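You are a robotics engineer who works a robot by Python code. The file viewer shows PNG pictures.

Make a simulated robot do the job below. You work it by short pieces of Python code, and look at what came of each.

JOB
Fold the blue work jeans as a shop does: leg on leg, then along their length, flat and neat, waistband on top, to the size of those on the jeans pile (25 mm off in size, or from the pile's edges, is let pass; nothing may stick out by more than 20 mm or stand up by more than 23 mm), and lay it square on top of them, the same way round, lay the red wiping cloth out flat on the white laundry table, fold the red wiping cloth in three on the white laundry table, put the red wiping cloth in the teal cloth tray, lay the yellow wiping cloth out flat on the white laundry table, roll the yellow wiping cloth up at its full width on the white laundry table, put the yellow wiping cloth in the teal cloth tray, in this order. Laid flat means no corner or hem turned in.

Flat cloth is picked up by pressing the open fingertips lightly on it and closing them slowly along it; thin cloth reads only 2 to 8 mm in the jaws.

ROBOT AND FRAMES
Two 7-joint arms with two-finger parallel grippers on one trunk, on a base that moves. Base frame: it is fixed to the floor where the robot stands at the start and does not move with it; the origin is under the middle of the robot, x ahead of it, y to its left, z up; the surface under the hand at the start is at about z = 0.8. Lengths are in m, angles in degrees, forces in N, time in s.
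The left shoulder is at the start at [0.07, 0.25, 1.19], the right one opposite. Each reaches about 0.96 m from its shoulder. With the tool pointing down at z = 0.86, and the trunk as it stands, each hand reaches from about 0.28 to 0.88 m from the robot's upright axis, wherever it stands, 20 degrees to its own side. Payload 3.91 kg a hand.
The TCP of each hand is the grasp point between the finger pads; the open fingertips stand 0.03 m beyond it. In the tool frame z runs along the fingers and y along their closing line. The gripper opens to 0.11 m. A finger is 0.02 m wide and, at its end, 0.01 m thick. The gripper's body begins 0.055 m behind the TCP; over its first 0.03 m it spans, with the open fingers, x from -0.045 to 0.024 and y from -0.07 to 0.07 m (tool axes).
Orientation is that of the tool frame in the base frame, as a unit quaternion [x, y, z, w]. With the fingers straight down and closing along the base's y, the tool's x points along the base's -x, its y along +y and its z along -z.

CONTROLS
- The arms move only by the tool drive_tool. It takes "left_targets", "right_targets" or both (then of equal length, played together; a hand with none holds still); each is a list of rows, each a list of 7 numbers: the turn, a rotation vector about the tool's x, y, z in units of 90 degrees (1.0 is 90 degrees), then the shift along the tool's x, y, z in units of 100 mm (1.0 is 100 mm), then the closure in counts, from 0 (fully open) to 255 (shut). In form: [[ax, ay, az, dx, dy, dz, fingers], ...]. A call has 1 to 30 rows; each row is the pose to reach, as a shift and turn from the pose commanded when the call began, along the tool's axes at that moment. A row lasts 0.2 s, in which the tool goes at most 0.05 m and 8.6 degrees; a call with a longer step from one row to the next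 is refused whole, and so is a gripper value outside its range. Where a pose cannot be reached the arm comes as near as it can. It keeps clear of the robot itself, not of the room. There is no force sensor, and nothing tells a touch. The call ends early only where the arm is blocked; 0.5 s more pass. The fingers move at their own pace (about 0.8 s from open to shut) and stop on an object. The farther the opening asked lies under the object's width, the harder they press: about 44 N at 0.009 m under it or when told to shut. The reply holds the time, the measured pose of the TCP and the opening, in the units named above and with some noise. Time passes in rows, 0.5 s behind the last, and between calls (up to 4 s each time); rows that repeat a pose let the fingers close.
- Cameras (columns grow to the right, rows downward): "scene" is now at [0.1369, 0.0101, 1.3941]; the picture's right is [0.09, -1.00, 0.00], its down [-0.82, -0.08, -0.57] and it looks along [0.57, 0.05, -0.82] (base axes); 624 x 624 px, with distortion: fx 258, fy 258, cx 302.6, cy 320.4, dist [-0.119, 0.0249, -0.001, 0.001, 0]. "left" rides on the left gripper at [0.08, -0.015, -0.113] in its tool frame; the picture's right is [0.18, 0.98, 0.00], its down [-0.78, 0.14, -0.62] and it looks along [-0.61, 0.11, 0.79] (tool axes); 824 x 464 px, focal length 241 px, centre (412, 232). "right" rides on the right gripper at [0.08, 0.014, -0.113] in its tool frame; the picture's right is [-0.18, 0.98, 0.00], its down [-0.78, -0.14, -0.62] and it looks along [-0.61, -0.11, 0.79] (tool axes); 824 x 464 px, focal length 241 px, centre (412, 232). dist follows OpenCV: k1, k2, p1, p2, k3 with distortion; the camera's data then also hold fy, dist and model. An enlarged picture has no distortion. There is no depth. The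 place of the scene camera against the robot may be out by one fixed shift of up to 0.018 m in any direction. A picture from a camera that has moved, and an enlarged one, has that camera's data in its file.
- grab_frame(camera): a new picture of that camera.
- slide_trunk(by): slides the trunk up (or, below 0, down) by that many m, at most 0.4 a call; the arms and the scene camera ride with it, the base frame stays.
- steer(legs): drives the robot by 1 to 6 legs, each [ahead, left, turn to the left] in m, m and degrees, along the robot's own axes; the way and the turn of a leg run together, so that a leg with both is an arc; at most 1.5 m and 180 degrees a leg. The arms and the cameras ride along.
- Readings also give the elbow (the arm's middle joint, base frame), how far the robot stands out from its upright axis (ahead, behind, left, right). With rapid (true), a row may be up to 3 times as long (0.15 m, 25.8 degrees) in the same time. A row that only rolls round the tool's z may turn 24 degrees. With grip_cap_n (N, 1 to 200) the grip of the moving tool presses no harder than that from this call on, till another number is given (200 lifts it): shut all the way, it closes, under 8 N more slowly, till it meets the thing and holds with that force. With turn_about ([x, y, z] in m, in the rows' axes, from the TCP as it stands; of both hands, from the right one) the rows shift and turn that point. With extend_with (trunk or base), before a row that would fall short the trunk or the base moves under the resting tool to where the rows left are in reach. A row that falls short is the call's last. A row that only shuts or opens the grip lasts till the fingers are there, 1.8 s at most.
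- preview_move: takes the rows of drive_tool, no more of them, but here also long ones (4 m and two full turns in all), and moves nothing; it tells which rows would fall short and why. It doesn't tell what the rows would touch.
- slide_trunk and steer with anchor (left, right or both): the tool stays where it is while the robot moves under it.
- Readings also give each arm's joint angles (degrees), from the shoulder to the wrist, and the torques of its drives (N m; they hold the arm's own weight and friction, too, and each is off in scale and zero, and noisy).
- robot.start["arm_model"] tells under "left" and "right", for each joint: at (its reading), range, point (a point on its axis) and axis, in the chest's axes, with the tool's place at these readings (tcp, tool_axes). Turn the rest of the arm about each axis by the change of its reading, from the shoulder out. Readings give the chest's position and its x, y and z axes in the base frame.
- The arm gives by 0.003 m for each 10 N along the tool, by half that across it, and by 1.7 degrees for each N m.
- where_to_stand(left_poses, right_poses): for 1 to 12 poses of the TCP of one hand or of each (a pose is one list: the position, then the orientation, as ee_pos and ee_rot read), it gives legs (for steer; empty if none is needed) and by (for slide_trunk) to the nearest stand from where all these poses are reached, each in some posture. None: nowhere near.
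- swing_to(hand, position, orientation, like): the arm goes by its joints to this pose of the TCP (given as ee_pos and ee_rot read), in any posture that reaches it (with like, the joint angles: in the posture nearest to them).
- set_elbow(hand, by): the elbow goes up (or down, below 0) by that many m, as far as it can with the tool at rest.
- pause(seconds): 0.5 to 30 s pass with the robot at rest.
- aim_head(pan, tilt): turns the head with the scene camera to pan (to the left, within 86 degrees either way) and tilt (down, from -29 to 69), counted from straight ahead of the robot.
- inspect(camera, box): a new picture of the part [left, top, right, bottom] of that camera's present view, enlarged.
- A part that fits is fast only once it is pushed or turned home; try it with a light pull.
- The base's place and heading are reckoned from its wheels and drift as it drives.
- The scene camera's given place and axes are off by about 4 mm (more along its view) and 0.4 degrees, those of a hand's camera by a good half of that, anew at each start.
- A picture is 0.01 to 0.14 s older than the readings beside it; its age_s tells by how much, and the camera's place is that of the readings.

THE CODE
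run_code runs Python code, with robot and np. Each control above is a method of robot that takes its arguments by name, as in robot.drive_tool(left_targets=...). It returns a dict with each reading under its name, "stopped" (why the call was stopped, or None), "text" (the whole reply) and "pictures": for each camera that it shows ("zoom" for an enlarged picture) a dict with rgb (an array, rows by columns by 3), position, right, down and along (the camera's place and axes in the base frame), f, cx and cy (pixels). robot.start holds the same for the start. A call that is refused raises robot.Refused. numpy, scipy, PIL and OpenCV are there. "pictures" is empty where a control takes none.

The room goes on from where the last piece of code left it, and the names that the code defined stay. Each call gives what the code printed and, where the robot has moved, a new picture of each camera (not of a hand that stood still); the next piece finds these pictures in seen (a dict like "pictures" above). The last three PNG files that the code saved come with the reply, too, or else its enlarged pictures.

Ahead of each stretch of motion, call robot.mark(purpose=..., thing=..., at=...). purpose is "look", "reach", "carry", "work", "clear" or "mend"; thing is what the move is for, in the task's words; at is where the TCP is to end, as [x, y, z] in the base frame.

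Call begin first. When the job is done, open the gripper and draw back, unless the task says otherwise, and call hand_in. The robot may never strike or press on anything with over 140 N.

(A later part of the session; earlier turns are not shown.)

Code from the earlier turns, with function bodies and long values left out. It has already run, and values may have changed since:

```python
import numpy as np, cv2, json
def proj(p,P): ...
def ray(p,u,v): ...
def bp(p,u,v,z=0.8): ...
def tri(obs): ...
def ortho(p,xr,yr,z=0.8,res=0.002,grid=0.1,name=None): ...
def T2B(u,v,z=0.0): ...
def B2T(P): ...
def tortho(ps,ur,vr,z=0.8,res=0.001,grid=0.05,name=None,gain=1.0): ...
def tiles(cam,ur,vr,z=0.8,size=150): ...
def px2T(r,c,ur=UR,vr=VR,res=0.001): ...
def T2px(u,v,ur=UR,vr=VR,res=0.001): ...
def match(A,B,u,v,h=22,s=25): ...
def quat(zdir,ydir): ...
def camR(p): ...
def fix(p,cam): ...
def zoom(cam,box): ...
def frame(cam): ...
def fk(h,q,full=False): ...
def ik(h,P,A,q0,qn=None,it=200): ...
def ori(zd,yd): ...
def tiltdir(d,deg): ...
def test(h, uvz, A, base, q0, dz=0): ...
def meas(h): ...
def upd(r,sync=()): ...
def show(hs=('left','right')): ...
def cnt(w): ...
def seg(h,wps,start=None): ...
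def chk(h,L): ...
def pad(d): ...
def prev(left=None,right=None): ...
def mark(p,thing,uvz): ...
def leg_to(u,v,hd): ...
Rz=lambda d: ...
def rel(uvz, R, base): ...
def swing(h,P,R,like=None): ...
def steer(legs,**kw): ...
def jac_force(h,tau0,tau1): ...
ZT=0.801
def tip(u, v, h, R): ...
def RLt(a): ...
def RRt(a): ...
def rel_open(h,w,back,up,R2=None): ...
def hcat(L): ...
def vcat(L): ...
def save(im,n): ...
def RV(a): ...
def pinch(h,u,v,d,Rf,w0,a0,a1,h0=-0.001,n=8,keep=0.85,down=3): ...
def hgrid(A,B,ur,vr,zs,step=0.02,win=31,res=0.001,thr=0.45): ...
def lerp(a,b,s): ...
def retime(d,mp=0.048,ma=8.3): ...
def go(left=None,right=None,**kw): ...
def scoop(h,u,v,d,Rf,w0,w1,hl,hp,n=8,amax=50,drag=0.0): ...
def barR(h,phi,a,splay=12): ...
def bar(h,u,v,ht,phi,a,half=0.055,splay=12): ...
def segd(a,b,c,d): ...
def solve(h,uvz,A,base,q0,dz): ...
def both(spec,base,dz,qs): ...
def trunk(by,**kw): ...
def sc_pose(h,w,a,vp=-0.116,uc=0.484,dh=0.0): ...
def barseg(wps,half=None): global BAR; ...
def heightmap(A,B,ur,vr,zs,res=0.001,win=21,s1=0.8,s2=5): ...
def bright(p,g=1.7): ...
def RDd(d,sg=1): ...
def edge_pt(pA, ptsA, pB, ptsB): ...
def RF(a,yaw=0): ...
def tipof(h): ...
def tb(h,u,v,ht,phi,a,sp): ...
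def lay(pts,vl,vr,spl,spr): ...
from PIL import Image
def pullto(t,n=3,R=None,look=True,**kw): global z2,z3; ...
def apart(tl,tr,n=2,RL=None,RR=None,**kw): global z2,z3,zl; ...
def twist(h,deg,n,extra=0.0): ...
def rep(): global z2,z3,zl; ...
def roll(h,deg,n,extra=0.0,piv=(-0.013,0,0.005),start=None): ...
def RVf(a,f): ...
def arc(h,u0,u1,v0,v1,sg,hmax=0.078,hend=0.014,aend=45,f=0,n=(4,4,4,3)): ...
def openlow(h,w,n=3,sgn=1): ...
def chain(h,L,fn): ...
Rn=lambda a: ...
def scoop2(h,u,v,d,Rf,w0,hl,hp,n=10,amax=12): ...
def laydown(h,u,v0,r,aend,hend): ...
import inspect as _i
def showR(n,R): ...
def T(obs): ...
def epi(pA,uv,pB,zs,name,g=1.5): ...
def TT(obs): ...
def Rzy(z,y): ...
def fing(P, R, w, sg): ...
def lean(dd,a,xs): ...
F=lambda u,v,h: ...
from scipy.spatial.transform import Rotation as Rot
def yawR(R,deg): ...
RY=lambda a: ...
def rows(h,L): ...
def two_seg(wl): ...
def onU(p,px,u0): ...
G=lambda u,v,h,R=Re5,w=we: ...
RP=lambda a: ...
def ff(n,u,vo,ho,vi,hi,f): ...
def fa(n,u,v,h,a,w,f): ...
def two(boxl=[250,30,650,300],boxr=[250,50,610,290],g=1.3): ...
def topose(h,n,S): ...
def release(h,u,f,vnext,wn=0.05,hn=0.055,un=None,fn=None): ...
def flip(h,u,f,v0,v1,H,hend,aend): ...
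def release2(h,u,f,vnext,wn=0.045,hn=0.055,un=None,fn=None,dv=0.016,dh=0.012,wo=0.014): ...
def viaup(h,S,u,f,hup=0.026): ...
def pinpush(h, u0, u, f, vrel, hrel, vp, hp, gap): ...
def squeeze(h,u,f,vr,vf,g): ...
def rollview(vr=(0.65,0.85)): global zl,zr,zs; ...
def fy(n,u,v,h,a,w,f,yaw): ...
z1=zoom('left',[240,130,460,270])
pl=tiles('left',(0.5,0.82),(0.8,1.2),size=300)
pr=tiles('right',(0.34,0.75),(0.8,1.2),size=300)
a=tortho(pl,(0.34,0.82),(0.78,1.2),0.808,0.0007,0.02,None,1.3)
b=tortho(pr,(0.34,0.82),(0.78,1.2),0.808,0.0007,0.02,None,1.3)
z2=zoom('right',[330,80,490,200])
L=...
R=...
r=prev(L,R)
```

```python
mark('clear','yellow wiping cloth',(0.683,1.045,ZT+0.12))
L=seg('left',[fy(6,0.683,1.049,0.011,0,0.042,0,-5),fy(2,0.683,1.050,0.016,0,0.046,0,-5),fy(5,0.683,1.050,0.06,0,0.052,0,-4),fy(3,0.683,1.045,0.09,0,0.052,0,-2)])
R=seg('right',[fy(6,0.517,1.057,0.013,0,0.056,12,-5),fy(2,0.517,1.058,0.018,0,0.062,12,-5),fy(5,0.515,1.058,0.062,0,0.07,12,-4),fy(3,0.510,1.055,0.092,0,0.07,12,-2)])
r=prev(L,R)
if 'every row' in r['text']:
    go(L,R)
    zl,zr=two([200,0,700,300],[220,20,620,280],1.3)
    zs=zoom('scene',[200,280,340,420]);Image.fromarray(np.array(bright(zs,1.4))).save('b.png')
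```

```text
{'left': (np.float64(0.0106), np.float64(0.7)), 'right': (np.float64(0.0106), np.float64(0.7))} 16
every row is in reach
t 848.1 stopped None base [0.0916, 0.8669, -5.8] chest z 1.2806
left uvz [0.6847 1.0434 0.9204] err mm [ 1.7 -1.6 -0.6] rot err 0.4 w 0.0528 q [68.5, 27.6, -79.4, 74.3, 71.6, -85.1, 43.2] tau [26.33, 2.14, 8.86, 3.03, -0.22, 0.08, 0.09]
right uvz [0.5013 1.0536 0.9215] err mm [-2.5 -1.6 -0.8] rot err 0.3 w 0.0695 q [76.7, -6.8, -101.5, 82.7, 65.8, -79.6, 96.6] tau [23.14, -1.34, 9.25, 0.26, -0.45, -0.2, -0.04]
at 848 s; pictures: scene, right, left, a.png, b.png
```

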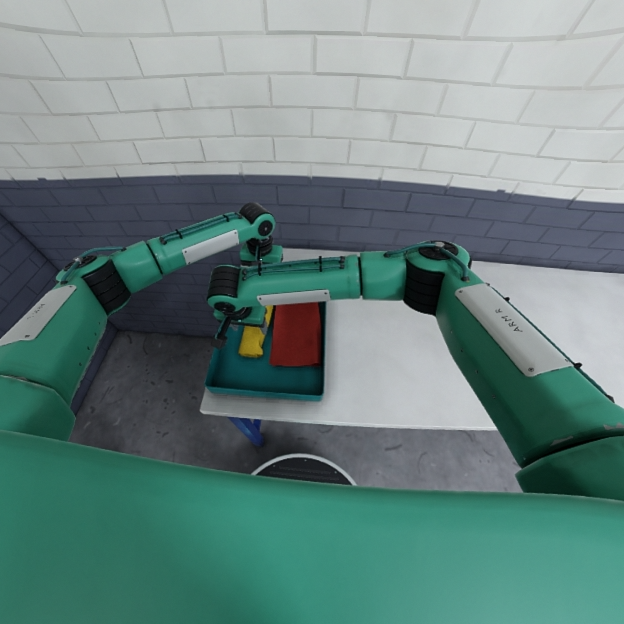

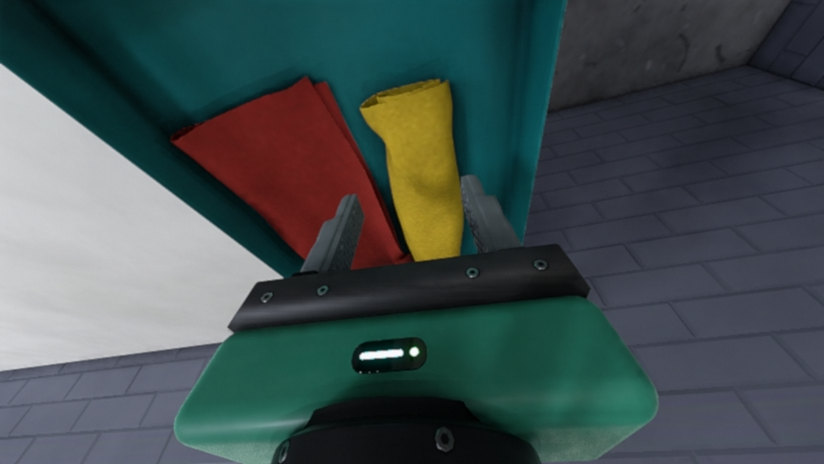

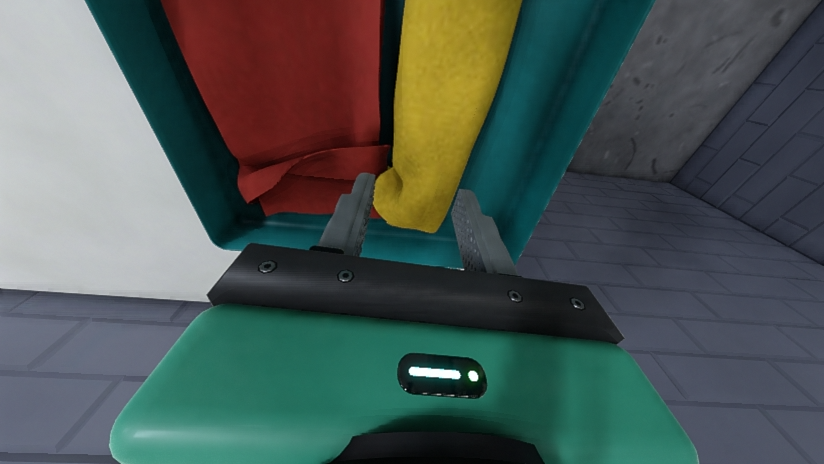

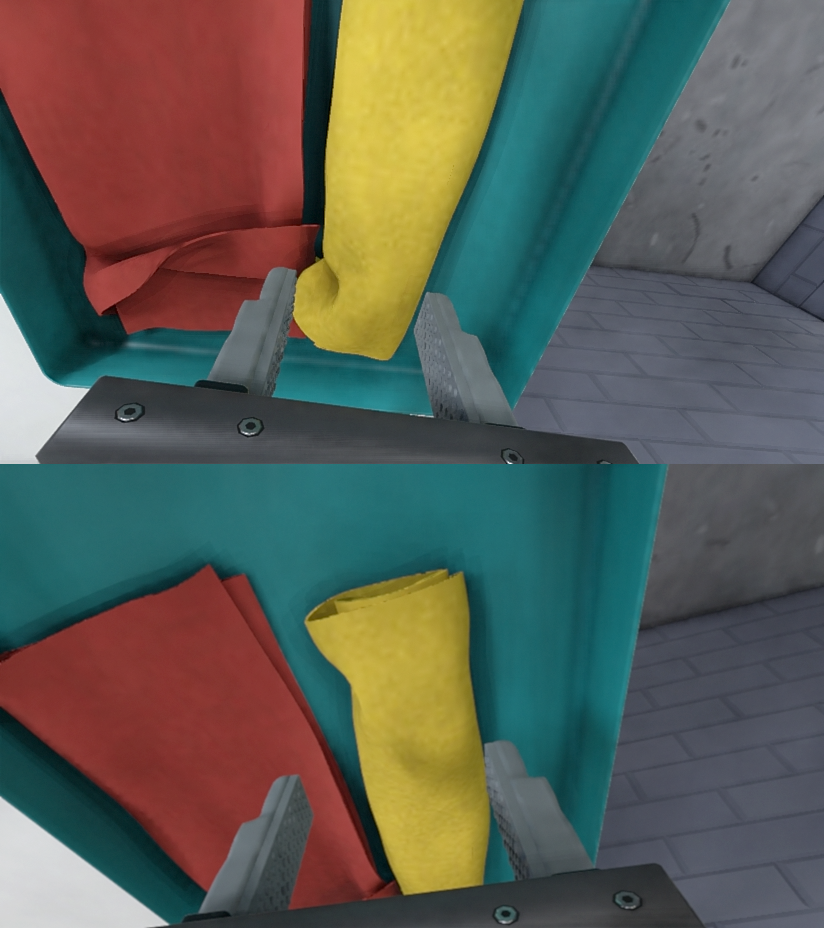

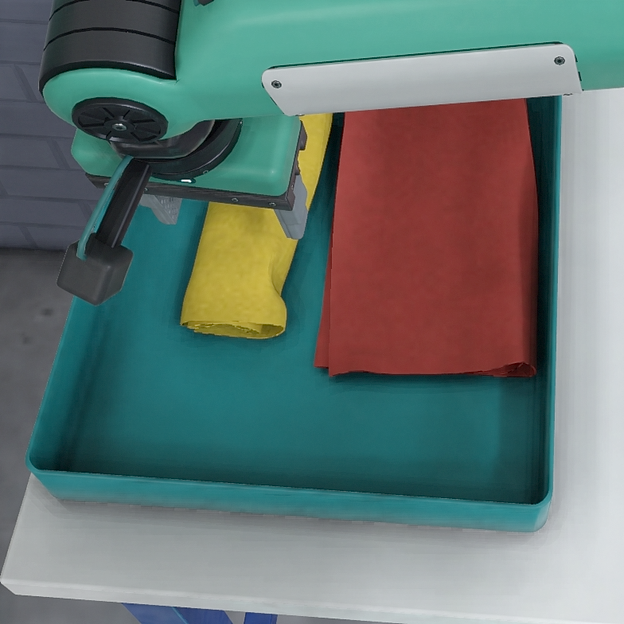

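```python
z1=zoom('left',[225,120,425,240]);Image.fromarray(np.array(bright(z1,1.5))).save('a.png')
pl=tiles('left',(0.5,0.82),(0.8,1.2),size=260);pr=tiles('right',(0.34,0.75),(0.8,1.2),size=260)
a=tortho(pl,(0.40,0.82),(0.82,1.18),0.812,0.0006,0.02,None,1.3)
b=tortho(pr,(0.40,0.82),(0.82,1.18),0.812,0.0006,0.02,None,1.3)
Image.fromarray(np.hstack([a,b])).save('b.png')
zs=zoom('scene',[232,335,272,370]);Image.fromarray(np.array(bright(zs,1.4))).save('c.png')
```

```text
at 848 s; pictures: a.png, b.png, c.png
```

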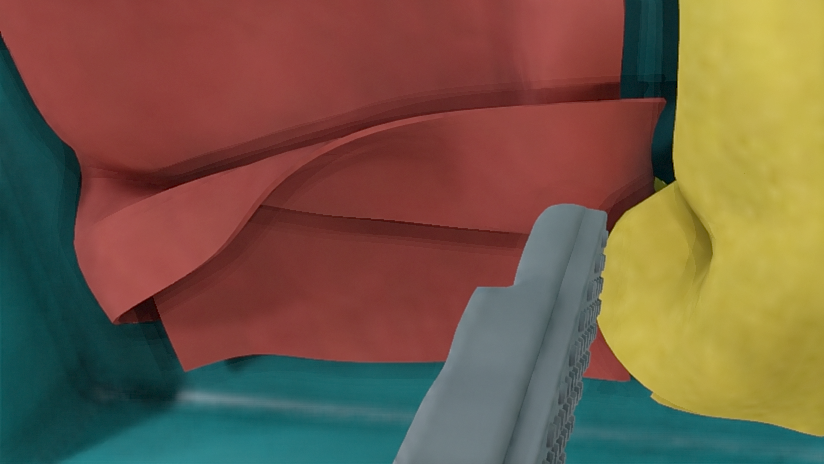

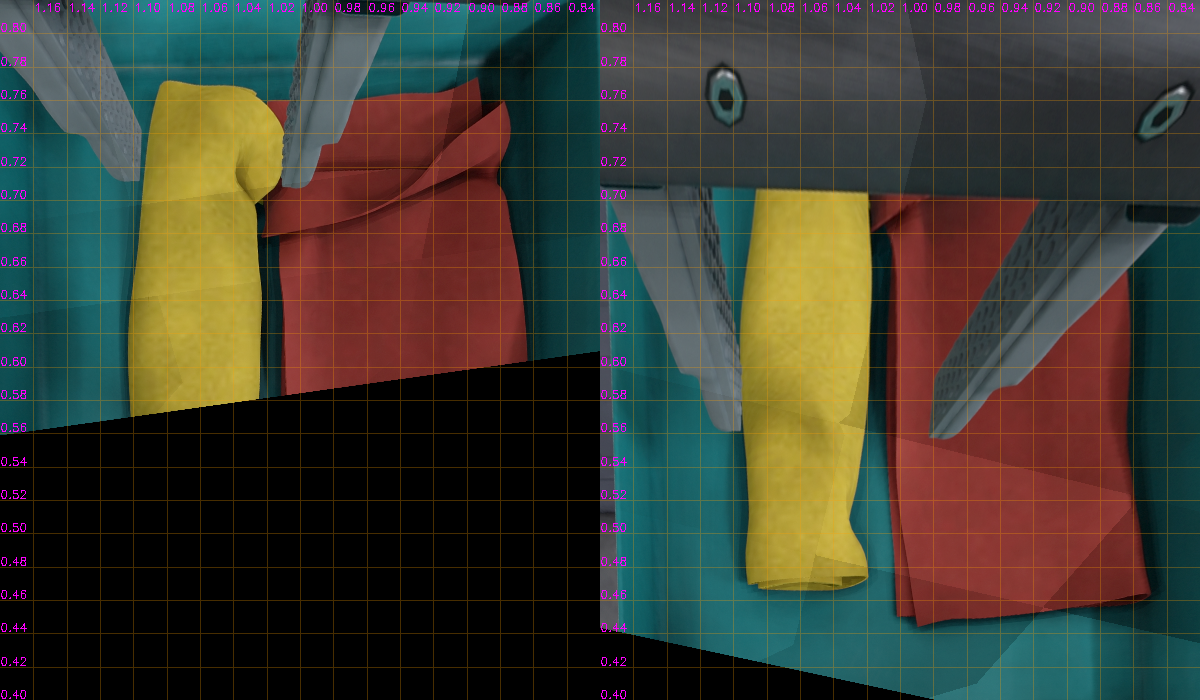

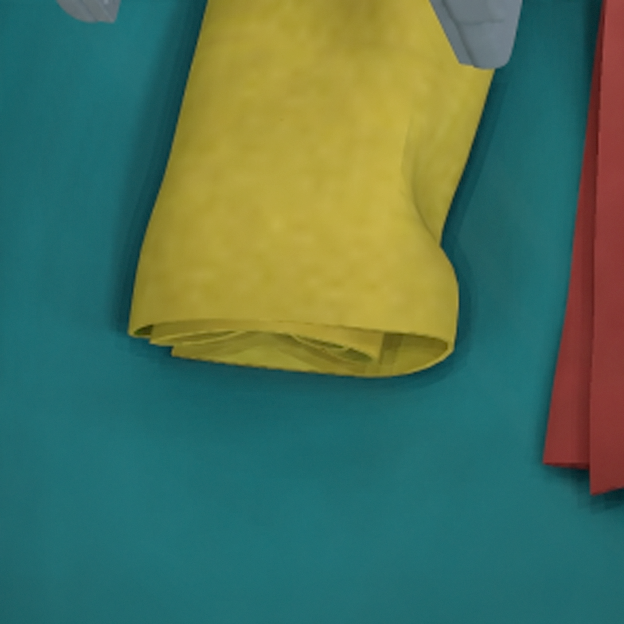

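```python
zA=z1
mark('mend','red wiping cloth',(0.645,0.972,ZT+0.08))
R=seg('right',[fa(4,0.47,0.97,0.15,0,0.08,12),fa(8,0.42,0.66,0.20,0,0.09,5)])
L=seg('left',[fa(4,0.683,1.04,0.092,0,0.05,2),fa(8,0.640,0.972,0.045,0,0.036,15)])
L2=chain('left',L,lambda:seg('left',[fa(3,0.655,0.972,0.013,0,0.036,18),fa(8,0.762,0.972,0.015,0,0.036,18)]))
r2=prev(L2,R)
r=prev(L,R)
if 'every row' in r['text']:
    go(L,R,grip_cap_n=200)
    z1=zoom('left',[270,110,550,280]);Image.fromarray(np.array(bright(z1,1.5))).save('a.png')
    zs=zoom('scene',[230,260,340,370]);Image.fromarray(np.array(bright(zs,1.4))).save('b.png')
```

```text
{'left': (np.float64(0.0191), np.float64(1.6)), 'right': (np.float64(0.0491), np.float64(0.9))} 23
every row is in reach
{'left': (np.float64(0.0191), np.float64(1.6)), 'right': (np.float64(0.0491), np.float64(0.9))} 12
every row is in reach
t 852.1 stopped None base [0.0916, 0.8669, -5.8] chest z 1.2814
left uvz [0.6325 0.9701 0.8743] err mm [ 0.3 -1.9 -0.7] rot err 0.1 w 0.0361 q [62.6, 26.7, -84.4, 89.1, 51.7, -76.1, 65.1] tau [23.9, 1.98, 9.15, 3.76, -0.39, 0.19, 0.1]
right uvz [0.4168 0.6593 1.0305] err mm [-0.6 -0.7 -0.4] rot err 0.4 w 0.0901 q [88.3, 56.0, -99.9, 134.8, 76.4, -81.8, 80.1] tau [15.92, 1.19, 6.88, 0.17, -0.37, -0.18, -0.15]
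at 852 s; pictures: scene, right, left, a.png, b.png
```

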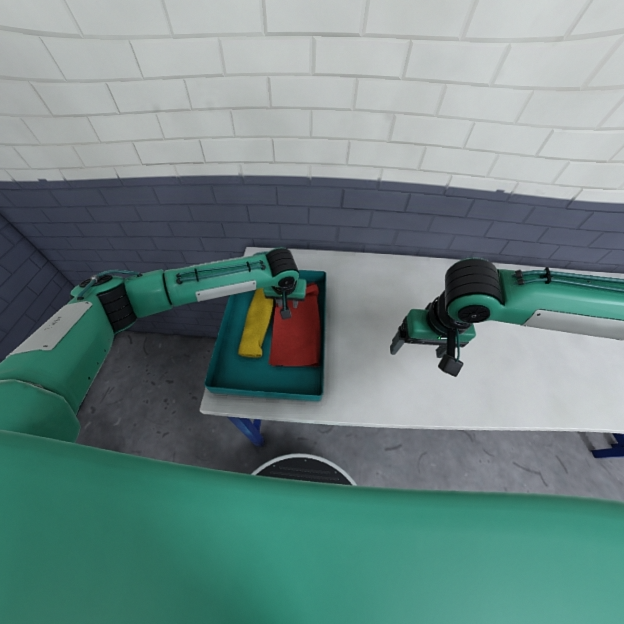

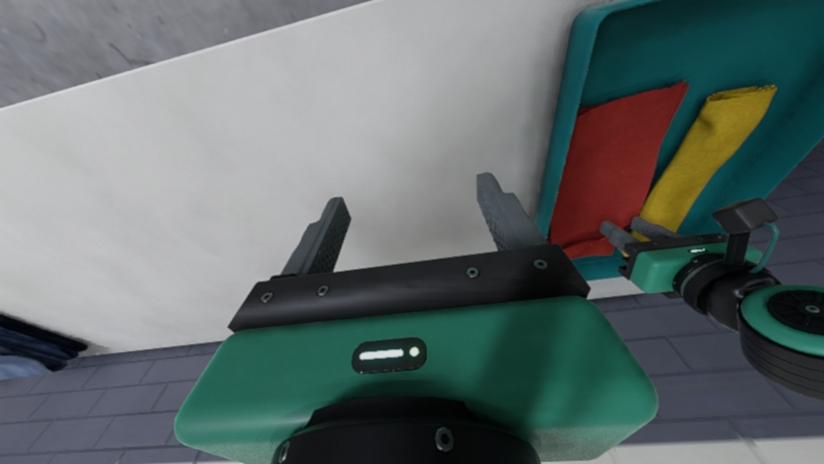

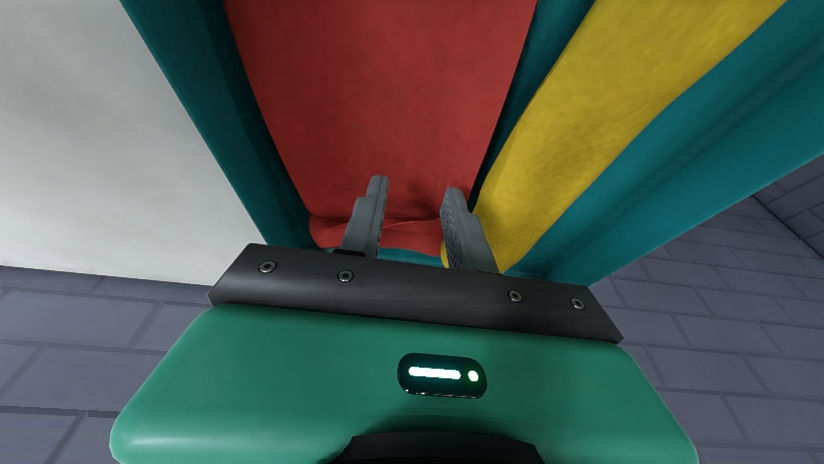

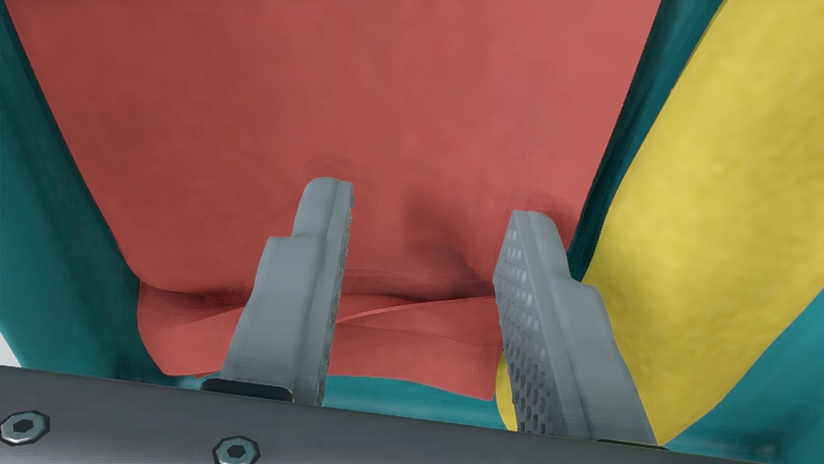

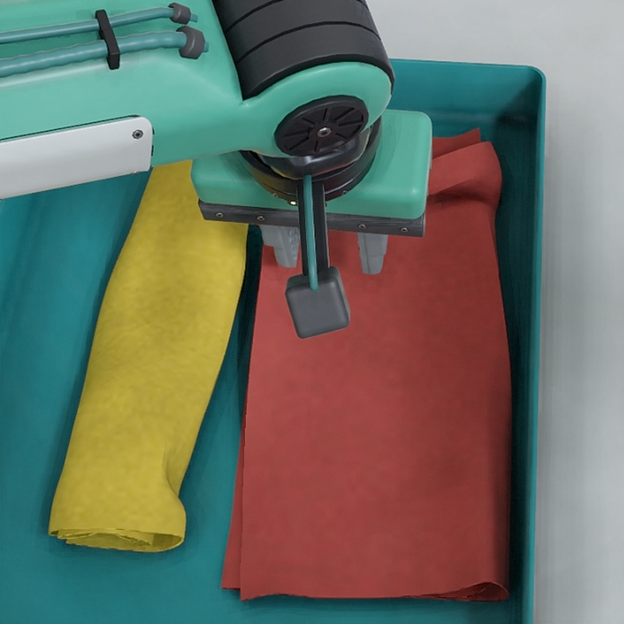

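```python
def curve_tri(pa,ca,pb,pts,hs=np.arange(0.0,0.06,0.0005)):
    ca=np.array(ca,float);t=np.linspace(0,len(ca)-1,400);C=np.c_[np.interp(t,range(len(ca)),ca[:,0]),np.interp(t,range(len(ca)),ca[:,1])]
    for x,y in pts:
        best=None
        for h in hs:
            P=np.array(bp(pb,x,y,ZT+h));q=proj(pa,P);d=np.min(np.linalg.norm(C-q,axis=1))
            if best is None or d<best[0]: best=(d,h,B2T(P))
        print((x,y),'d %.1f h %.4f'%best[:2],np.round(best[2],3))
ca=[(665,99),(600,99),(540,102),(480,108),(420,116),(370,128),(330,146),(295,172),(265,205),(240,232),(205,262),(160,290),(113,321)]
curve_tri(zA,ca,z1,[(495,296),(470,298),(440,301),(410,305),(380,310),(355,316),(337,322)])
print('left edge');curve_tri(zA,[(626,-150),(623,0),(620,95)],z1,[(567,250),(585,200),(605,150)])
z2=zoom('right',[530,180,680,280]);Image.fromarray(np.array(bright(z2,1.6))).save('a.png')
```

```text
(495, 296) d 0.6 h 0.0295 [0.675 1.    0.83 ]
(470, 298) d 0.2 h 0.0305 [0.677 0.992 0.832]
(440, 301) d 0.8 h 0.0320 [0.679 0.983 0.833]
(410, 305) d 0.7 h 0.0335 [0.681 0.974 0.834]
(380, 310) d 0.4 h 0.0350 [0.683 0.965 0.836]
(355, 316) d 0.6 h 0.0360 [0.687 0.958 0.837]
(337, 322) d 1.1 h 0.0370 [0.69  0.953 0.838]
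left edge
(567, 250) d 0.6 h 0.0305 [0.651 1.014 0.832]
(585, 200) d 0.6 h 0.0285 [0.634 1.013 0.83 ]
(605, 150) d 28.7 h 0.0175 [0.625 1.016 0.818]
at 852 s; pictures: a.png
```

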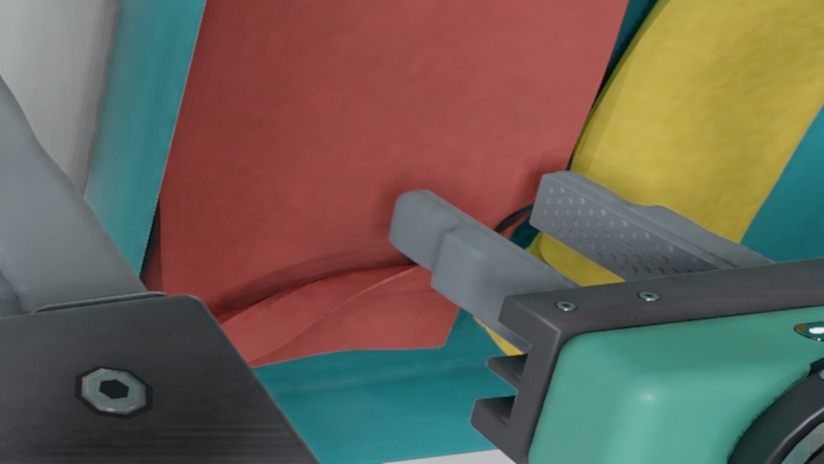

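```python
mark('mend','red wiping cloth',(0.745,0.966,ZT+0.05))
L=seg('left',[fa(3,0.655,0.967,0.019,0,0.036,18),fa(3,0.685,0.966,0.017,0,0.036,18),fa(4,0.722,0.966,0.020,0,0.036,18),fa(3,0.750,0.966,0.022,0,0.036,18),fa(3,0.752,0.966,0.05,0,0.036,15),fa(4,0.72,0.966,0.10,0,0.05,8)])
r=prev(L)
if 'every row' in r['text']:
    go(L)
    z1=zoom('left',[260,60,560,260]);Image.fromarray(np.array(bright(z1,1.5))).save('a.png')
    z2=zoom('right',[530,70,800,280]);Image.fromarray(np.array(bright(z2,1.6))).save('b.png')
```

```text
{'left': (np.float64(0.0179), np.float64(1.7))} 20
every row is in reach
t 856.9 stopped None base [0.0916, 0.8669, -5.8] chest z 1.2778
left uvz [0.7152 0.9631 0.9281] err mm [-0.6 -2.9 -2.6] rot err 0.3 w 0.0502 q [70.0, 18.6, -80.1, 69.7, 64.4, -81.3, 50.5] tau [27.41, 0.48, 8.38, 3.16, -0.33, 0.17, 0.04]
at 857 s; pictures: scene, left, a.png, b.png
```

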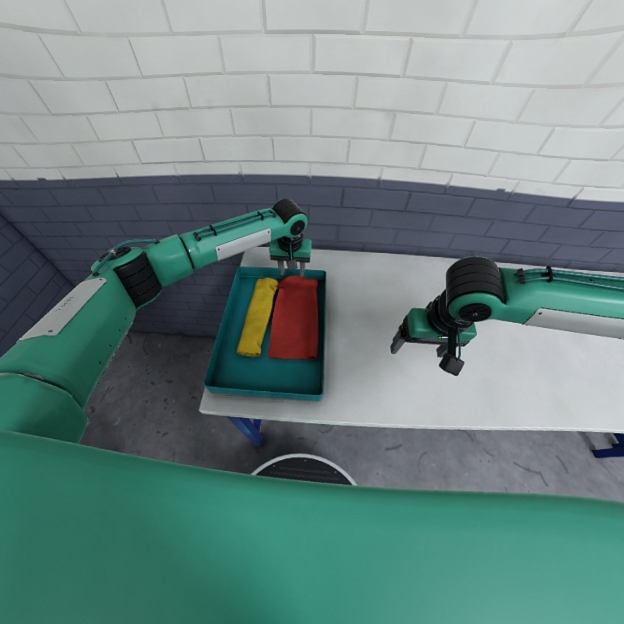

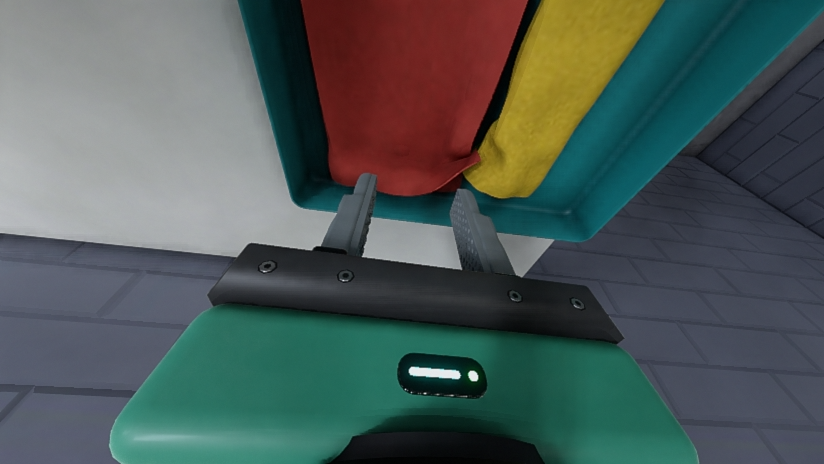

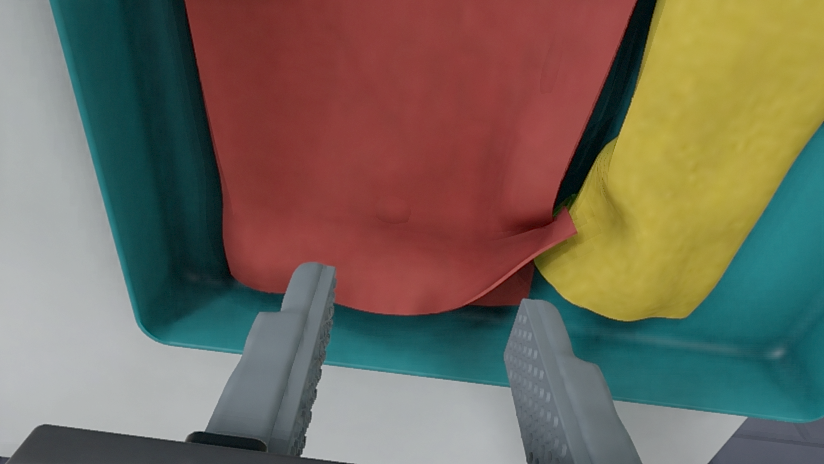

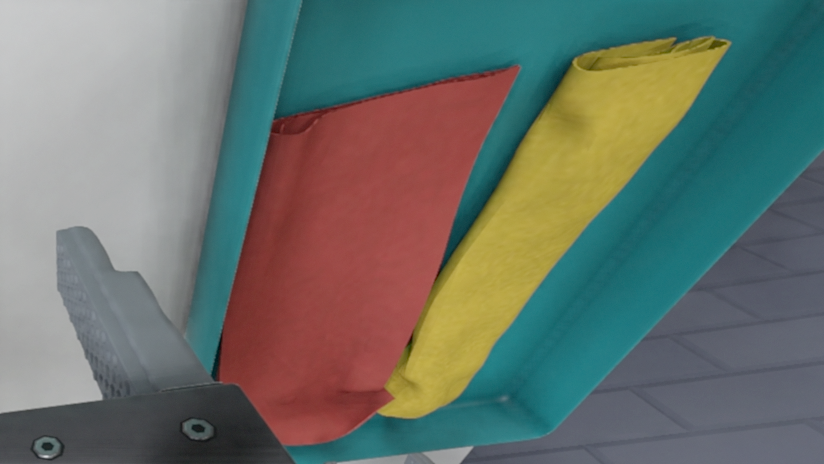

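```python
zB=z1;zR=z2
ps=tiles('scene',(0.36,0.82),(0.82,1.18),size=70)
pl=tiles('left',(0.5,0.82),(0.8,1.2),size=260)
a=tortho(ps,(0.40,0.82),(0.82,1.18),0.815,0.0006,0.02,None,1.3)
b=tortho(pl,(0.40,0.82),(0.82,1.18),0.815,0.0006,0.02,None,1.3)
Image.fromarray(np.hstack([a,b])).save('b.png')
zs=zoom('scene',[232,335,272,370]);zs2=zoom('scene',[250,268,295,308])
Image.fromarray(np.hstack([np.array(bright(zs,1.4)),np.array(bright(zs2,1.4))])).save('c.png')
z3=zoom('right',[700,70,790,125]);z4=zoom('left',[420,105,540,205])
Image.fromarray(np.vstack([np.array(bright(z3,1.5)),np.array(bright(z4,1.5))])).save('a.png')
```

```text
at 857 s; pictures: b.png, c.png, a.png
```

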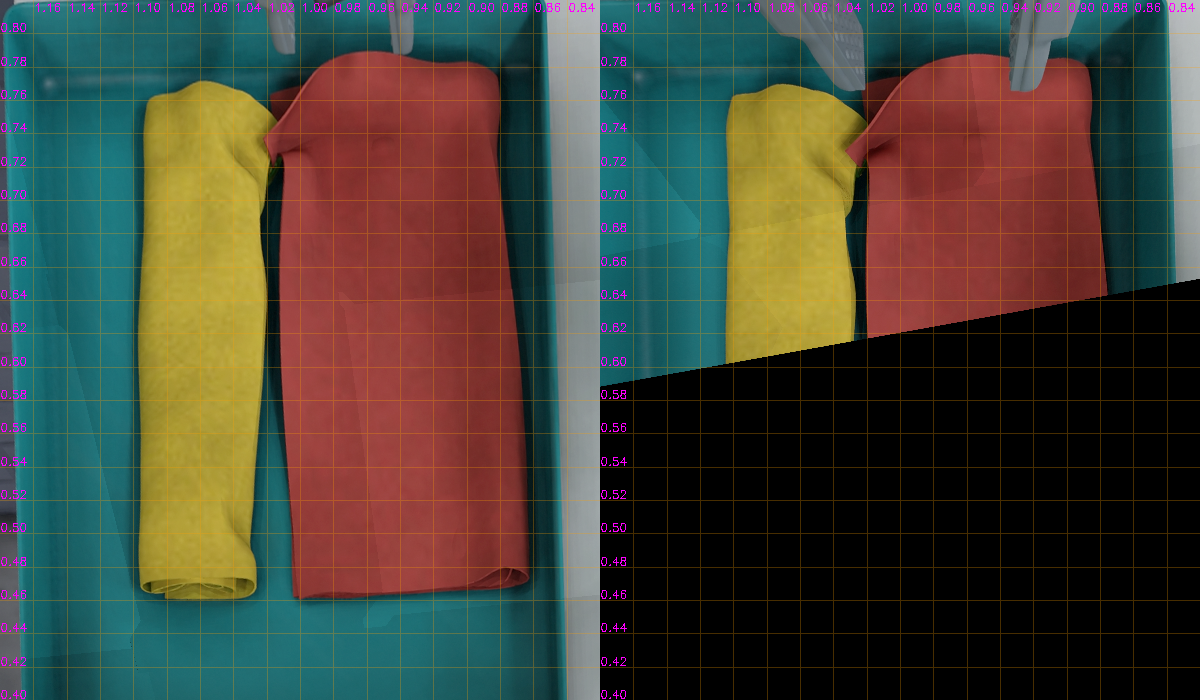

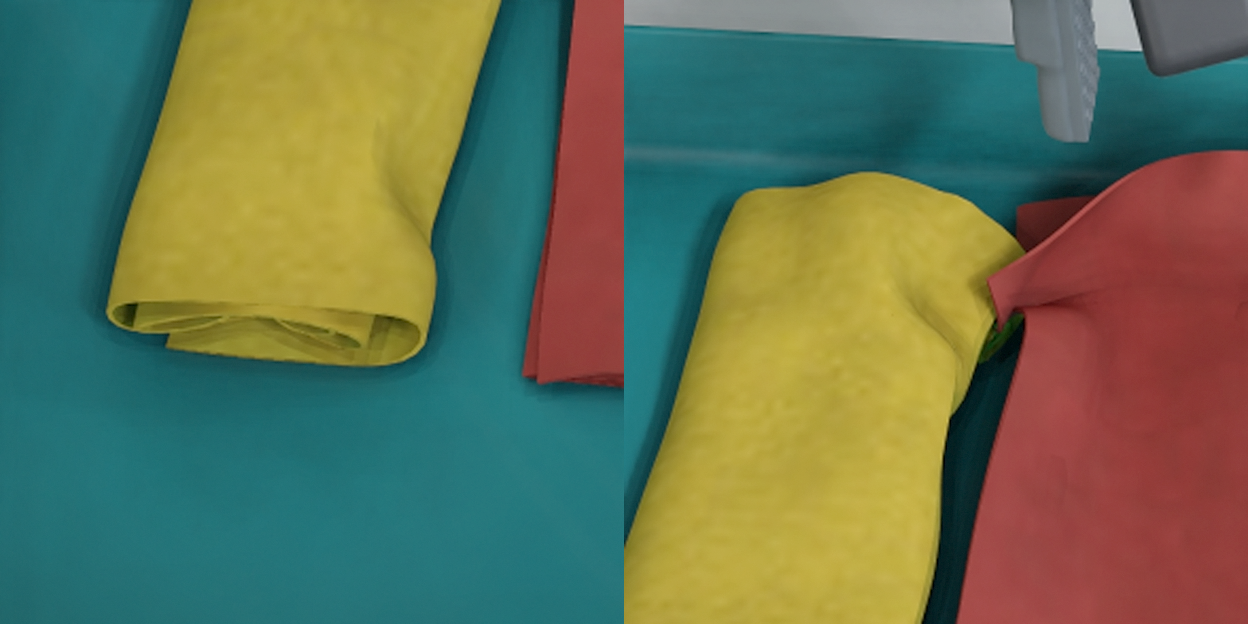

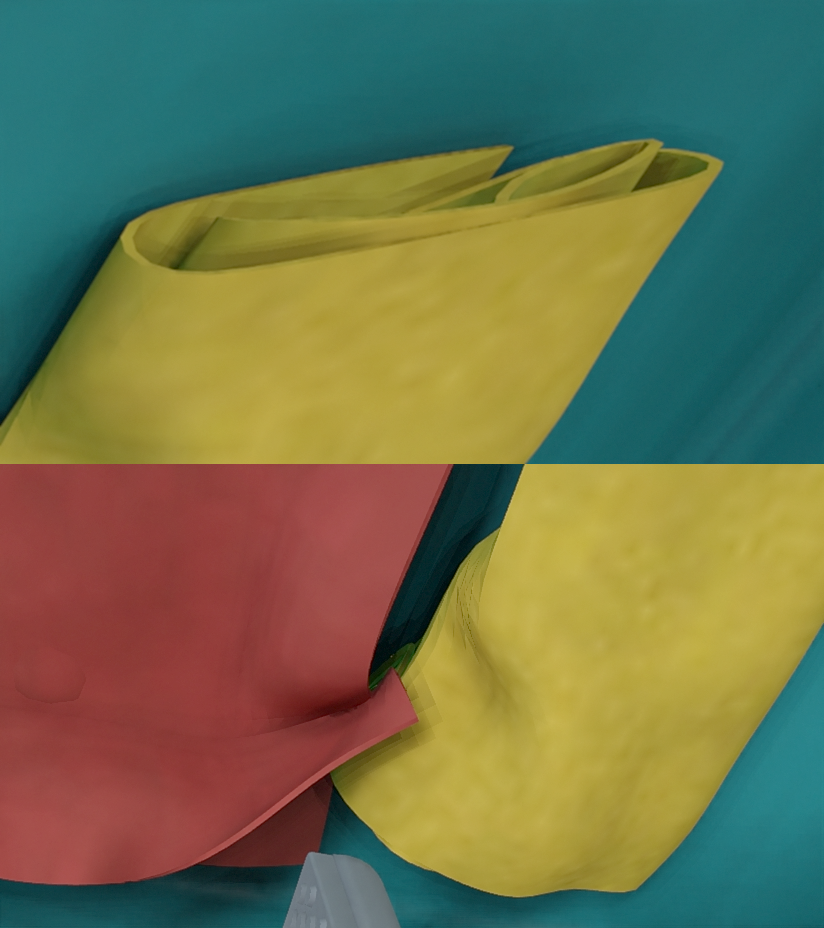

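```python
print('P tip',TT([(z4,417,257),(zs2,366,281),(zR,393,399)]))
print('P2',TT([(z4,394,206),(zs2,378,330)]))
print('lower corner',TT([(zs2,393,205),(zB,527,304)]))
print('red near corner',TT([(zs,538,382),(zR,519,65)]))
print('yellow tail',TT([(zs,167,349),(z3,513,146)]))
print('yellow front',TT([(zs,107,312),(z3,722,162)]))
print('yellow rear',TT([(zs,427,335),(z3,123,236)]))
print('far edge');curve_tri(zB,[(232,275),(260,290),(335,304),(370,312),(410,315),(450,310),(480,297),(520,265),(577,232)],zs2,[(400,258),(440,228),(480,190),(510,168),(550,155),(590,151),(620,151)])
print('roll top near');curve_tri(z3,[(123,236),(150,262),(200,271),(260,268),(350,256),(450,238),(560,215),(650,196),(700,182),(722,162)],zs,[(140,301),(200,302),(260,304),(320,307),(380,312)])
```

```text
P tip (array([0.7195, 1.0198, 0.035 ]), np.float64(0.0048))
P2 (array([0.7131, 1.0168, 0.0252]), np.float64(0.0035))
lower corner (array([0.7673, 1.0215, 0.0133]), np.float64(0.0031))
red near corner (array([0.4666, 1.0029, 0.0039]), np.float64(0.0007))
yellow tail (array([0.468 , 1.0852, 0.0013]), np.float64(0.0009))
yellow front (array([0.4676, 1.0947, 0.0185]), np.float64(0.0013))
yellow rear (array([0.4697, 1.027 , 0.0106]), np.float64(0.0015))
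far edge
(400, 258) d 2.0 h 0.0000 [0.758 1.017 0.801]
(440, 228) d 4.1 h 0.0000 [0.77  1.008 0.801]
(480, 190) d 0.1 h 0.0050 [0.78  0.998 0.806]
(510, 168) d 0.1 h 0.0200 [0.774 0.989 0.821]
(550, 155) d 0.2 h 0.0280 [0.772 0.978 0.829]
(590, 151) d 0.1 h 0.0250 [0.778 0.968 0.826]
(620, 151) d 0.4 h 0.0255 [0.778 0.96  0.826]
roll top near
(140, 301) d 0.5 h 0.0260 [0.466 1.086 0.827]
(200, 302) d 0.4 h 0.0380 [0.461 1.069 0.839]
(260, 304) d 0.4 h 0.0500 [0.456 1.053 0.851]
(320, 307) d 0.2 h 0.0030 [0.48  1.054 0.804]
(380, 312) d 0.4 h 0.0155 [0.473 1.037 0.817]
at 857 s; pictures: none, as the robot has not moved
```

```python
zr1=zoom('right',[560,170,720,275]);zs3=zoom('scene',[262,270,326,334])
Image.fromarray(np.array(bright(zr1,1.6))).save('a.png');Image.fromarray(np.array(bright(zs3,1.5))).save('b.png')
zs4=zoom('scene',[268,335,324,375]);Image.fromarray(np.array(bright(zs4,1.6))).save('c.png')
```

```text
at 857 s; pictures: a.png, b.png, c.png
```

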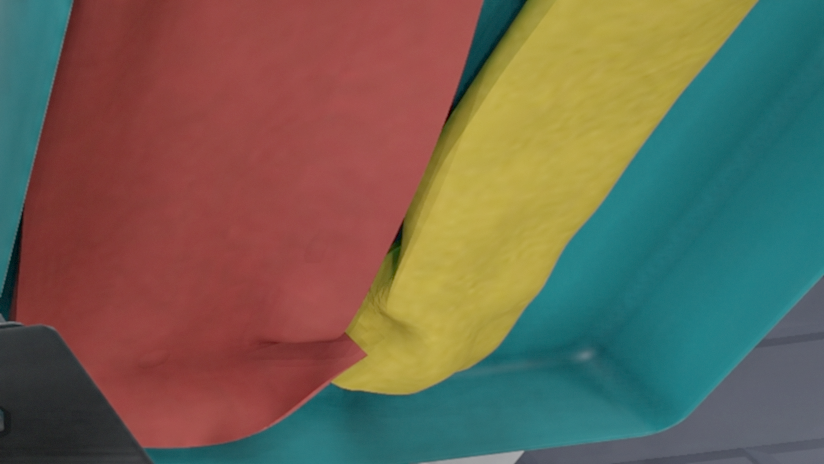

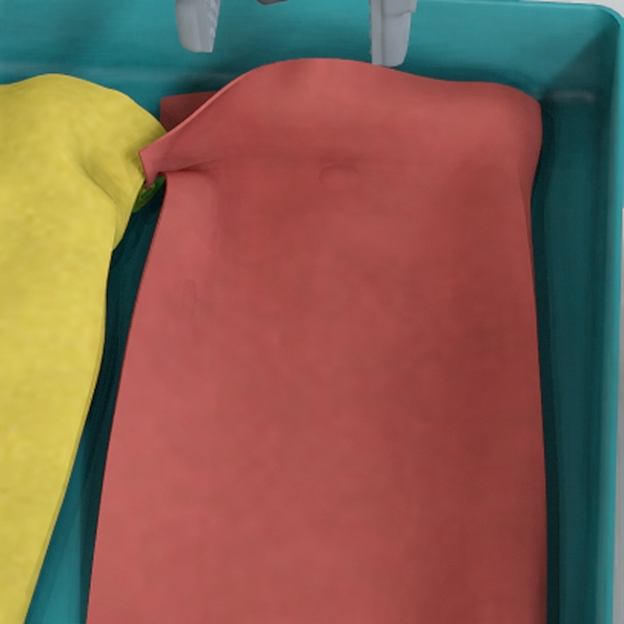

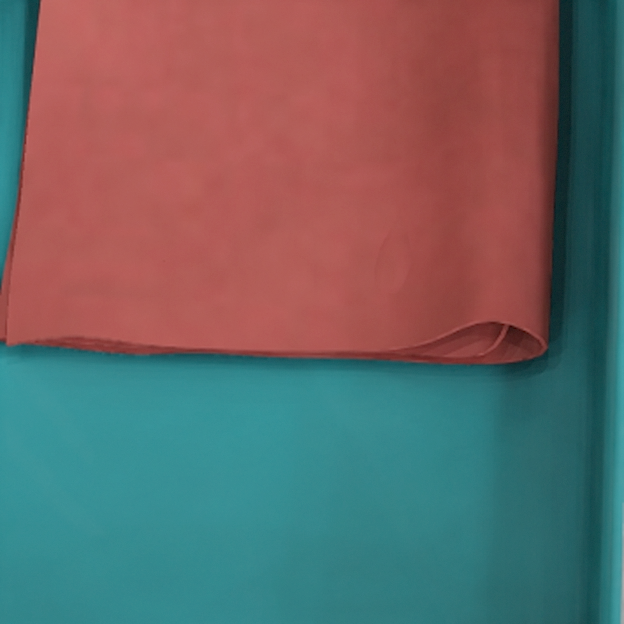

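```python
cr=[(483,0),(470,50),(455,100),(440,140),(420,185),(400,230),(380,270),(362,305),(346,332)]
print('left edge');curve_tri(zr1,cr,zs3,[(160,215),(148,255),(133,310),(120,380),(106,470),(94,560)])
print('P',TT([(zr1,367,354),(zs3,139,152)]),TT([(zr1,367,354),(z4,417,257)]))
print('far edge');curve_tri(zr1,[(367,354),(335,378),(305,402),(275,424),(240,438),(195,446),(150,447)],zs3,[(165,134),(190,115),(220,91),(250,71),(285,61),(325,58),(360,62)])
print('hinge loop top',onU(zs4,495,321,0.468) if 'onU' in globals() else '')
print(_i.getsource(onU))
```

```text
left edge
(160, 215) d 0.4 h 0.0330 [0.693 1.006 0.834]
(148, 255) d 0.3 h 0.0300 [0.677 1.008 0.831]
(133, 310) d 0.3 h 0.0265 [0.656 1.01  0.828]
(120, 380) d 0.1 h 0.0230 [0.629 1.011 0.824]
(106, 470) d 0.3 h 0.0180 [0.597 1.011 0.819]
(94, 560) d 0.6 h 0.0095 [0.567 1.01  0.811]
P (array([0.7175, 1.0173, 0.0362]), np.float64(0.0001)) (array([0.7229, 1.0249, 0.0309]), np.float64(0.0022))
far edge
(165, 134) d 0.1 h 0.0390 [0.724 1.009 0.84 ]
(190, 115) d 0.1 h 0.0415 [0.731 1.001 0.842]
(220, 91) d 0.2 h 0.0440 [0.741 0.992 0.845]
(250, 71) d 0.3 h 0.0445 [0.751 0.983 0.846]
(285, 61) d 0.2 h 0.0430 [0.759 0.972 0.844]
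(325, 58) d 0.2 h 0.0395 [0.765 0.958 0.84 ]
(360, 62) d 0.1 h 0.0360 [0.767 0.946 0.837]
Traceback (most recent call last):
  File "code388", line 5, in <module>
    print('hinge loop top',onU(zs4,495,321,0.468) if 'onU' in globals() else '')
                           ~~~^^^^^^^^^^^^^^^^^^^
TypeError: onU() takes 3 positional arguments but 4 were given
at 857 s; pictures: none, as the robot has not moved
```

```python
mark('mend','red wiping cloth',(0.535,0.937,ZT+0.035))
L=seg('left',[fy(5,0.59,0.945,0.055,0,0.07,2,0),fy(3,0.558,0.940,0.018,0,0.07,0,0),fy(3,0.556,0.940,0.004,0,0.07,0,0),fy(1,0.556,0.940,0.004,0,0.07,0,0),fy(5,0.535,0.937,0.004,0,0.07,0,-3),fy(1,0.535,0.937,0.004,0,0.07,0,-3),fy(3,0.535,0.937,0.035,0,0.07,0,-3),fy(5,0.60,0.965,0.11,0,0.06,5,-3)])
r=prev(L)
if 'every row' in r['text']:
    go(L)
    z1=zoom('left',[230,20,610,290]);Image.fromarray(np.array(bright(z1,1.5))).save('a.png')
    z2=zoom('right',[530,60,800,280]);Image.fromarray(np.array(bright(z2,1.6))).save('b.png')
    zs=zoom('scene',[225,262,335,372]);Image.fromarray(np.array(bright(zs,1.4))).save('c.png')
```

```text
{'left': (np.float64(0.0344), np.float64(1.2))} 26
every row is in reach
t 862.6 stopped None base [0.0916, 0.8669, -5.8] chest z 1.2805
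left uvz [0.5959 0.9639 0.94  ] err mm [-1.5 -1.3 -0.9] rot err 0.3 w 0.0599 q [66.7, 27.9, -80.4, 95.0, 64.8, -87.4, 61.9] tau [23.84, 1.67, 9.7, 3.42, -0.32, 0.14, 0.01]
at 863 s; pictures: scene, left, a.png, b.png, c.png
```

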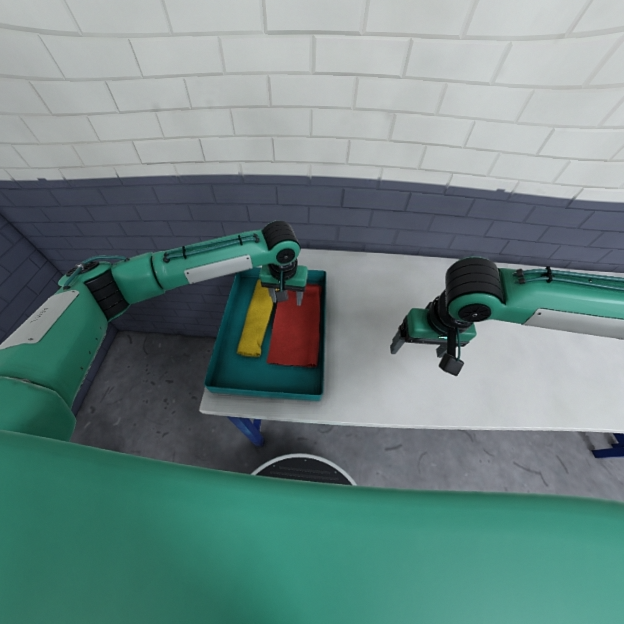

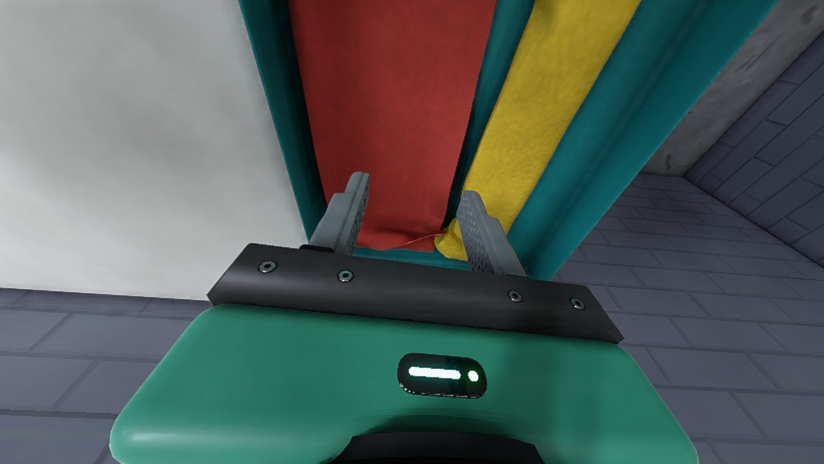

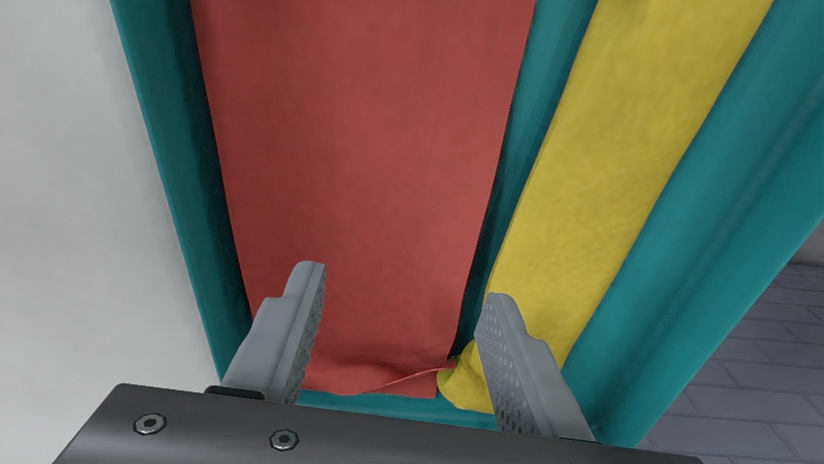

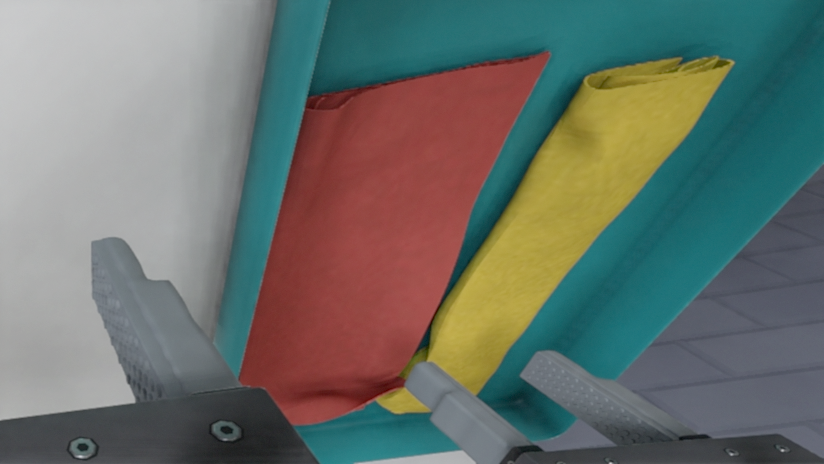

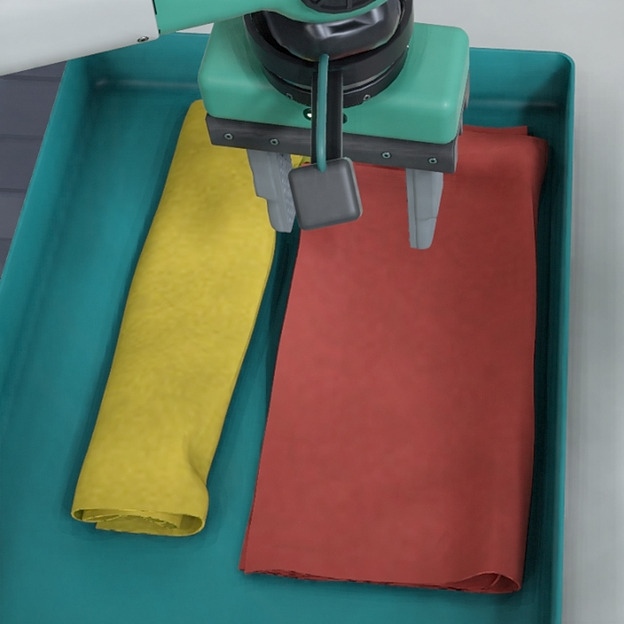

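```python
z4=zoom('left',[355,200,475,268]);zr1=zoom('right',[590,205,700,267])
Image.fromarray(np.vstack([np.array(bright(z4,1.6)),np.array(bright(zr1,1.6))])).save('a.png')
pl=tiles('left',(0.55,0.82),(0.82,1.15),size=200);pr=tiles('right',(0.55,0.82),(0.82,1.15),size=160)
a=tortho(pl,(0.60,0.82),(0.84,1.14),0.815,0.0005,0.02,None,1.3)
b=tortho(pr,(0.60,0.82),(0.84,1.14),0.815,0.0005,0.02,None,1.3)
Image.fromarray(np.hstack([a,b])).save('b.png')
```

```text
at 863 s; pictures: a.png, b.png
```

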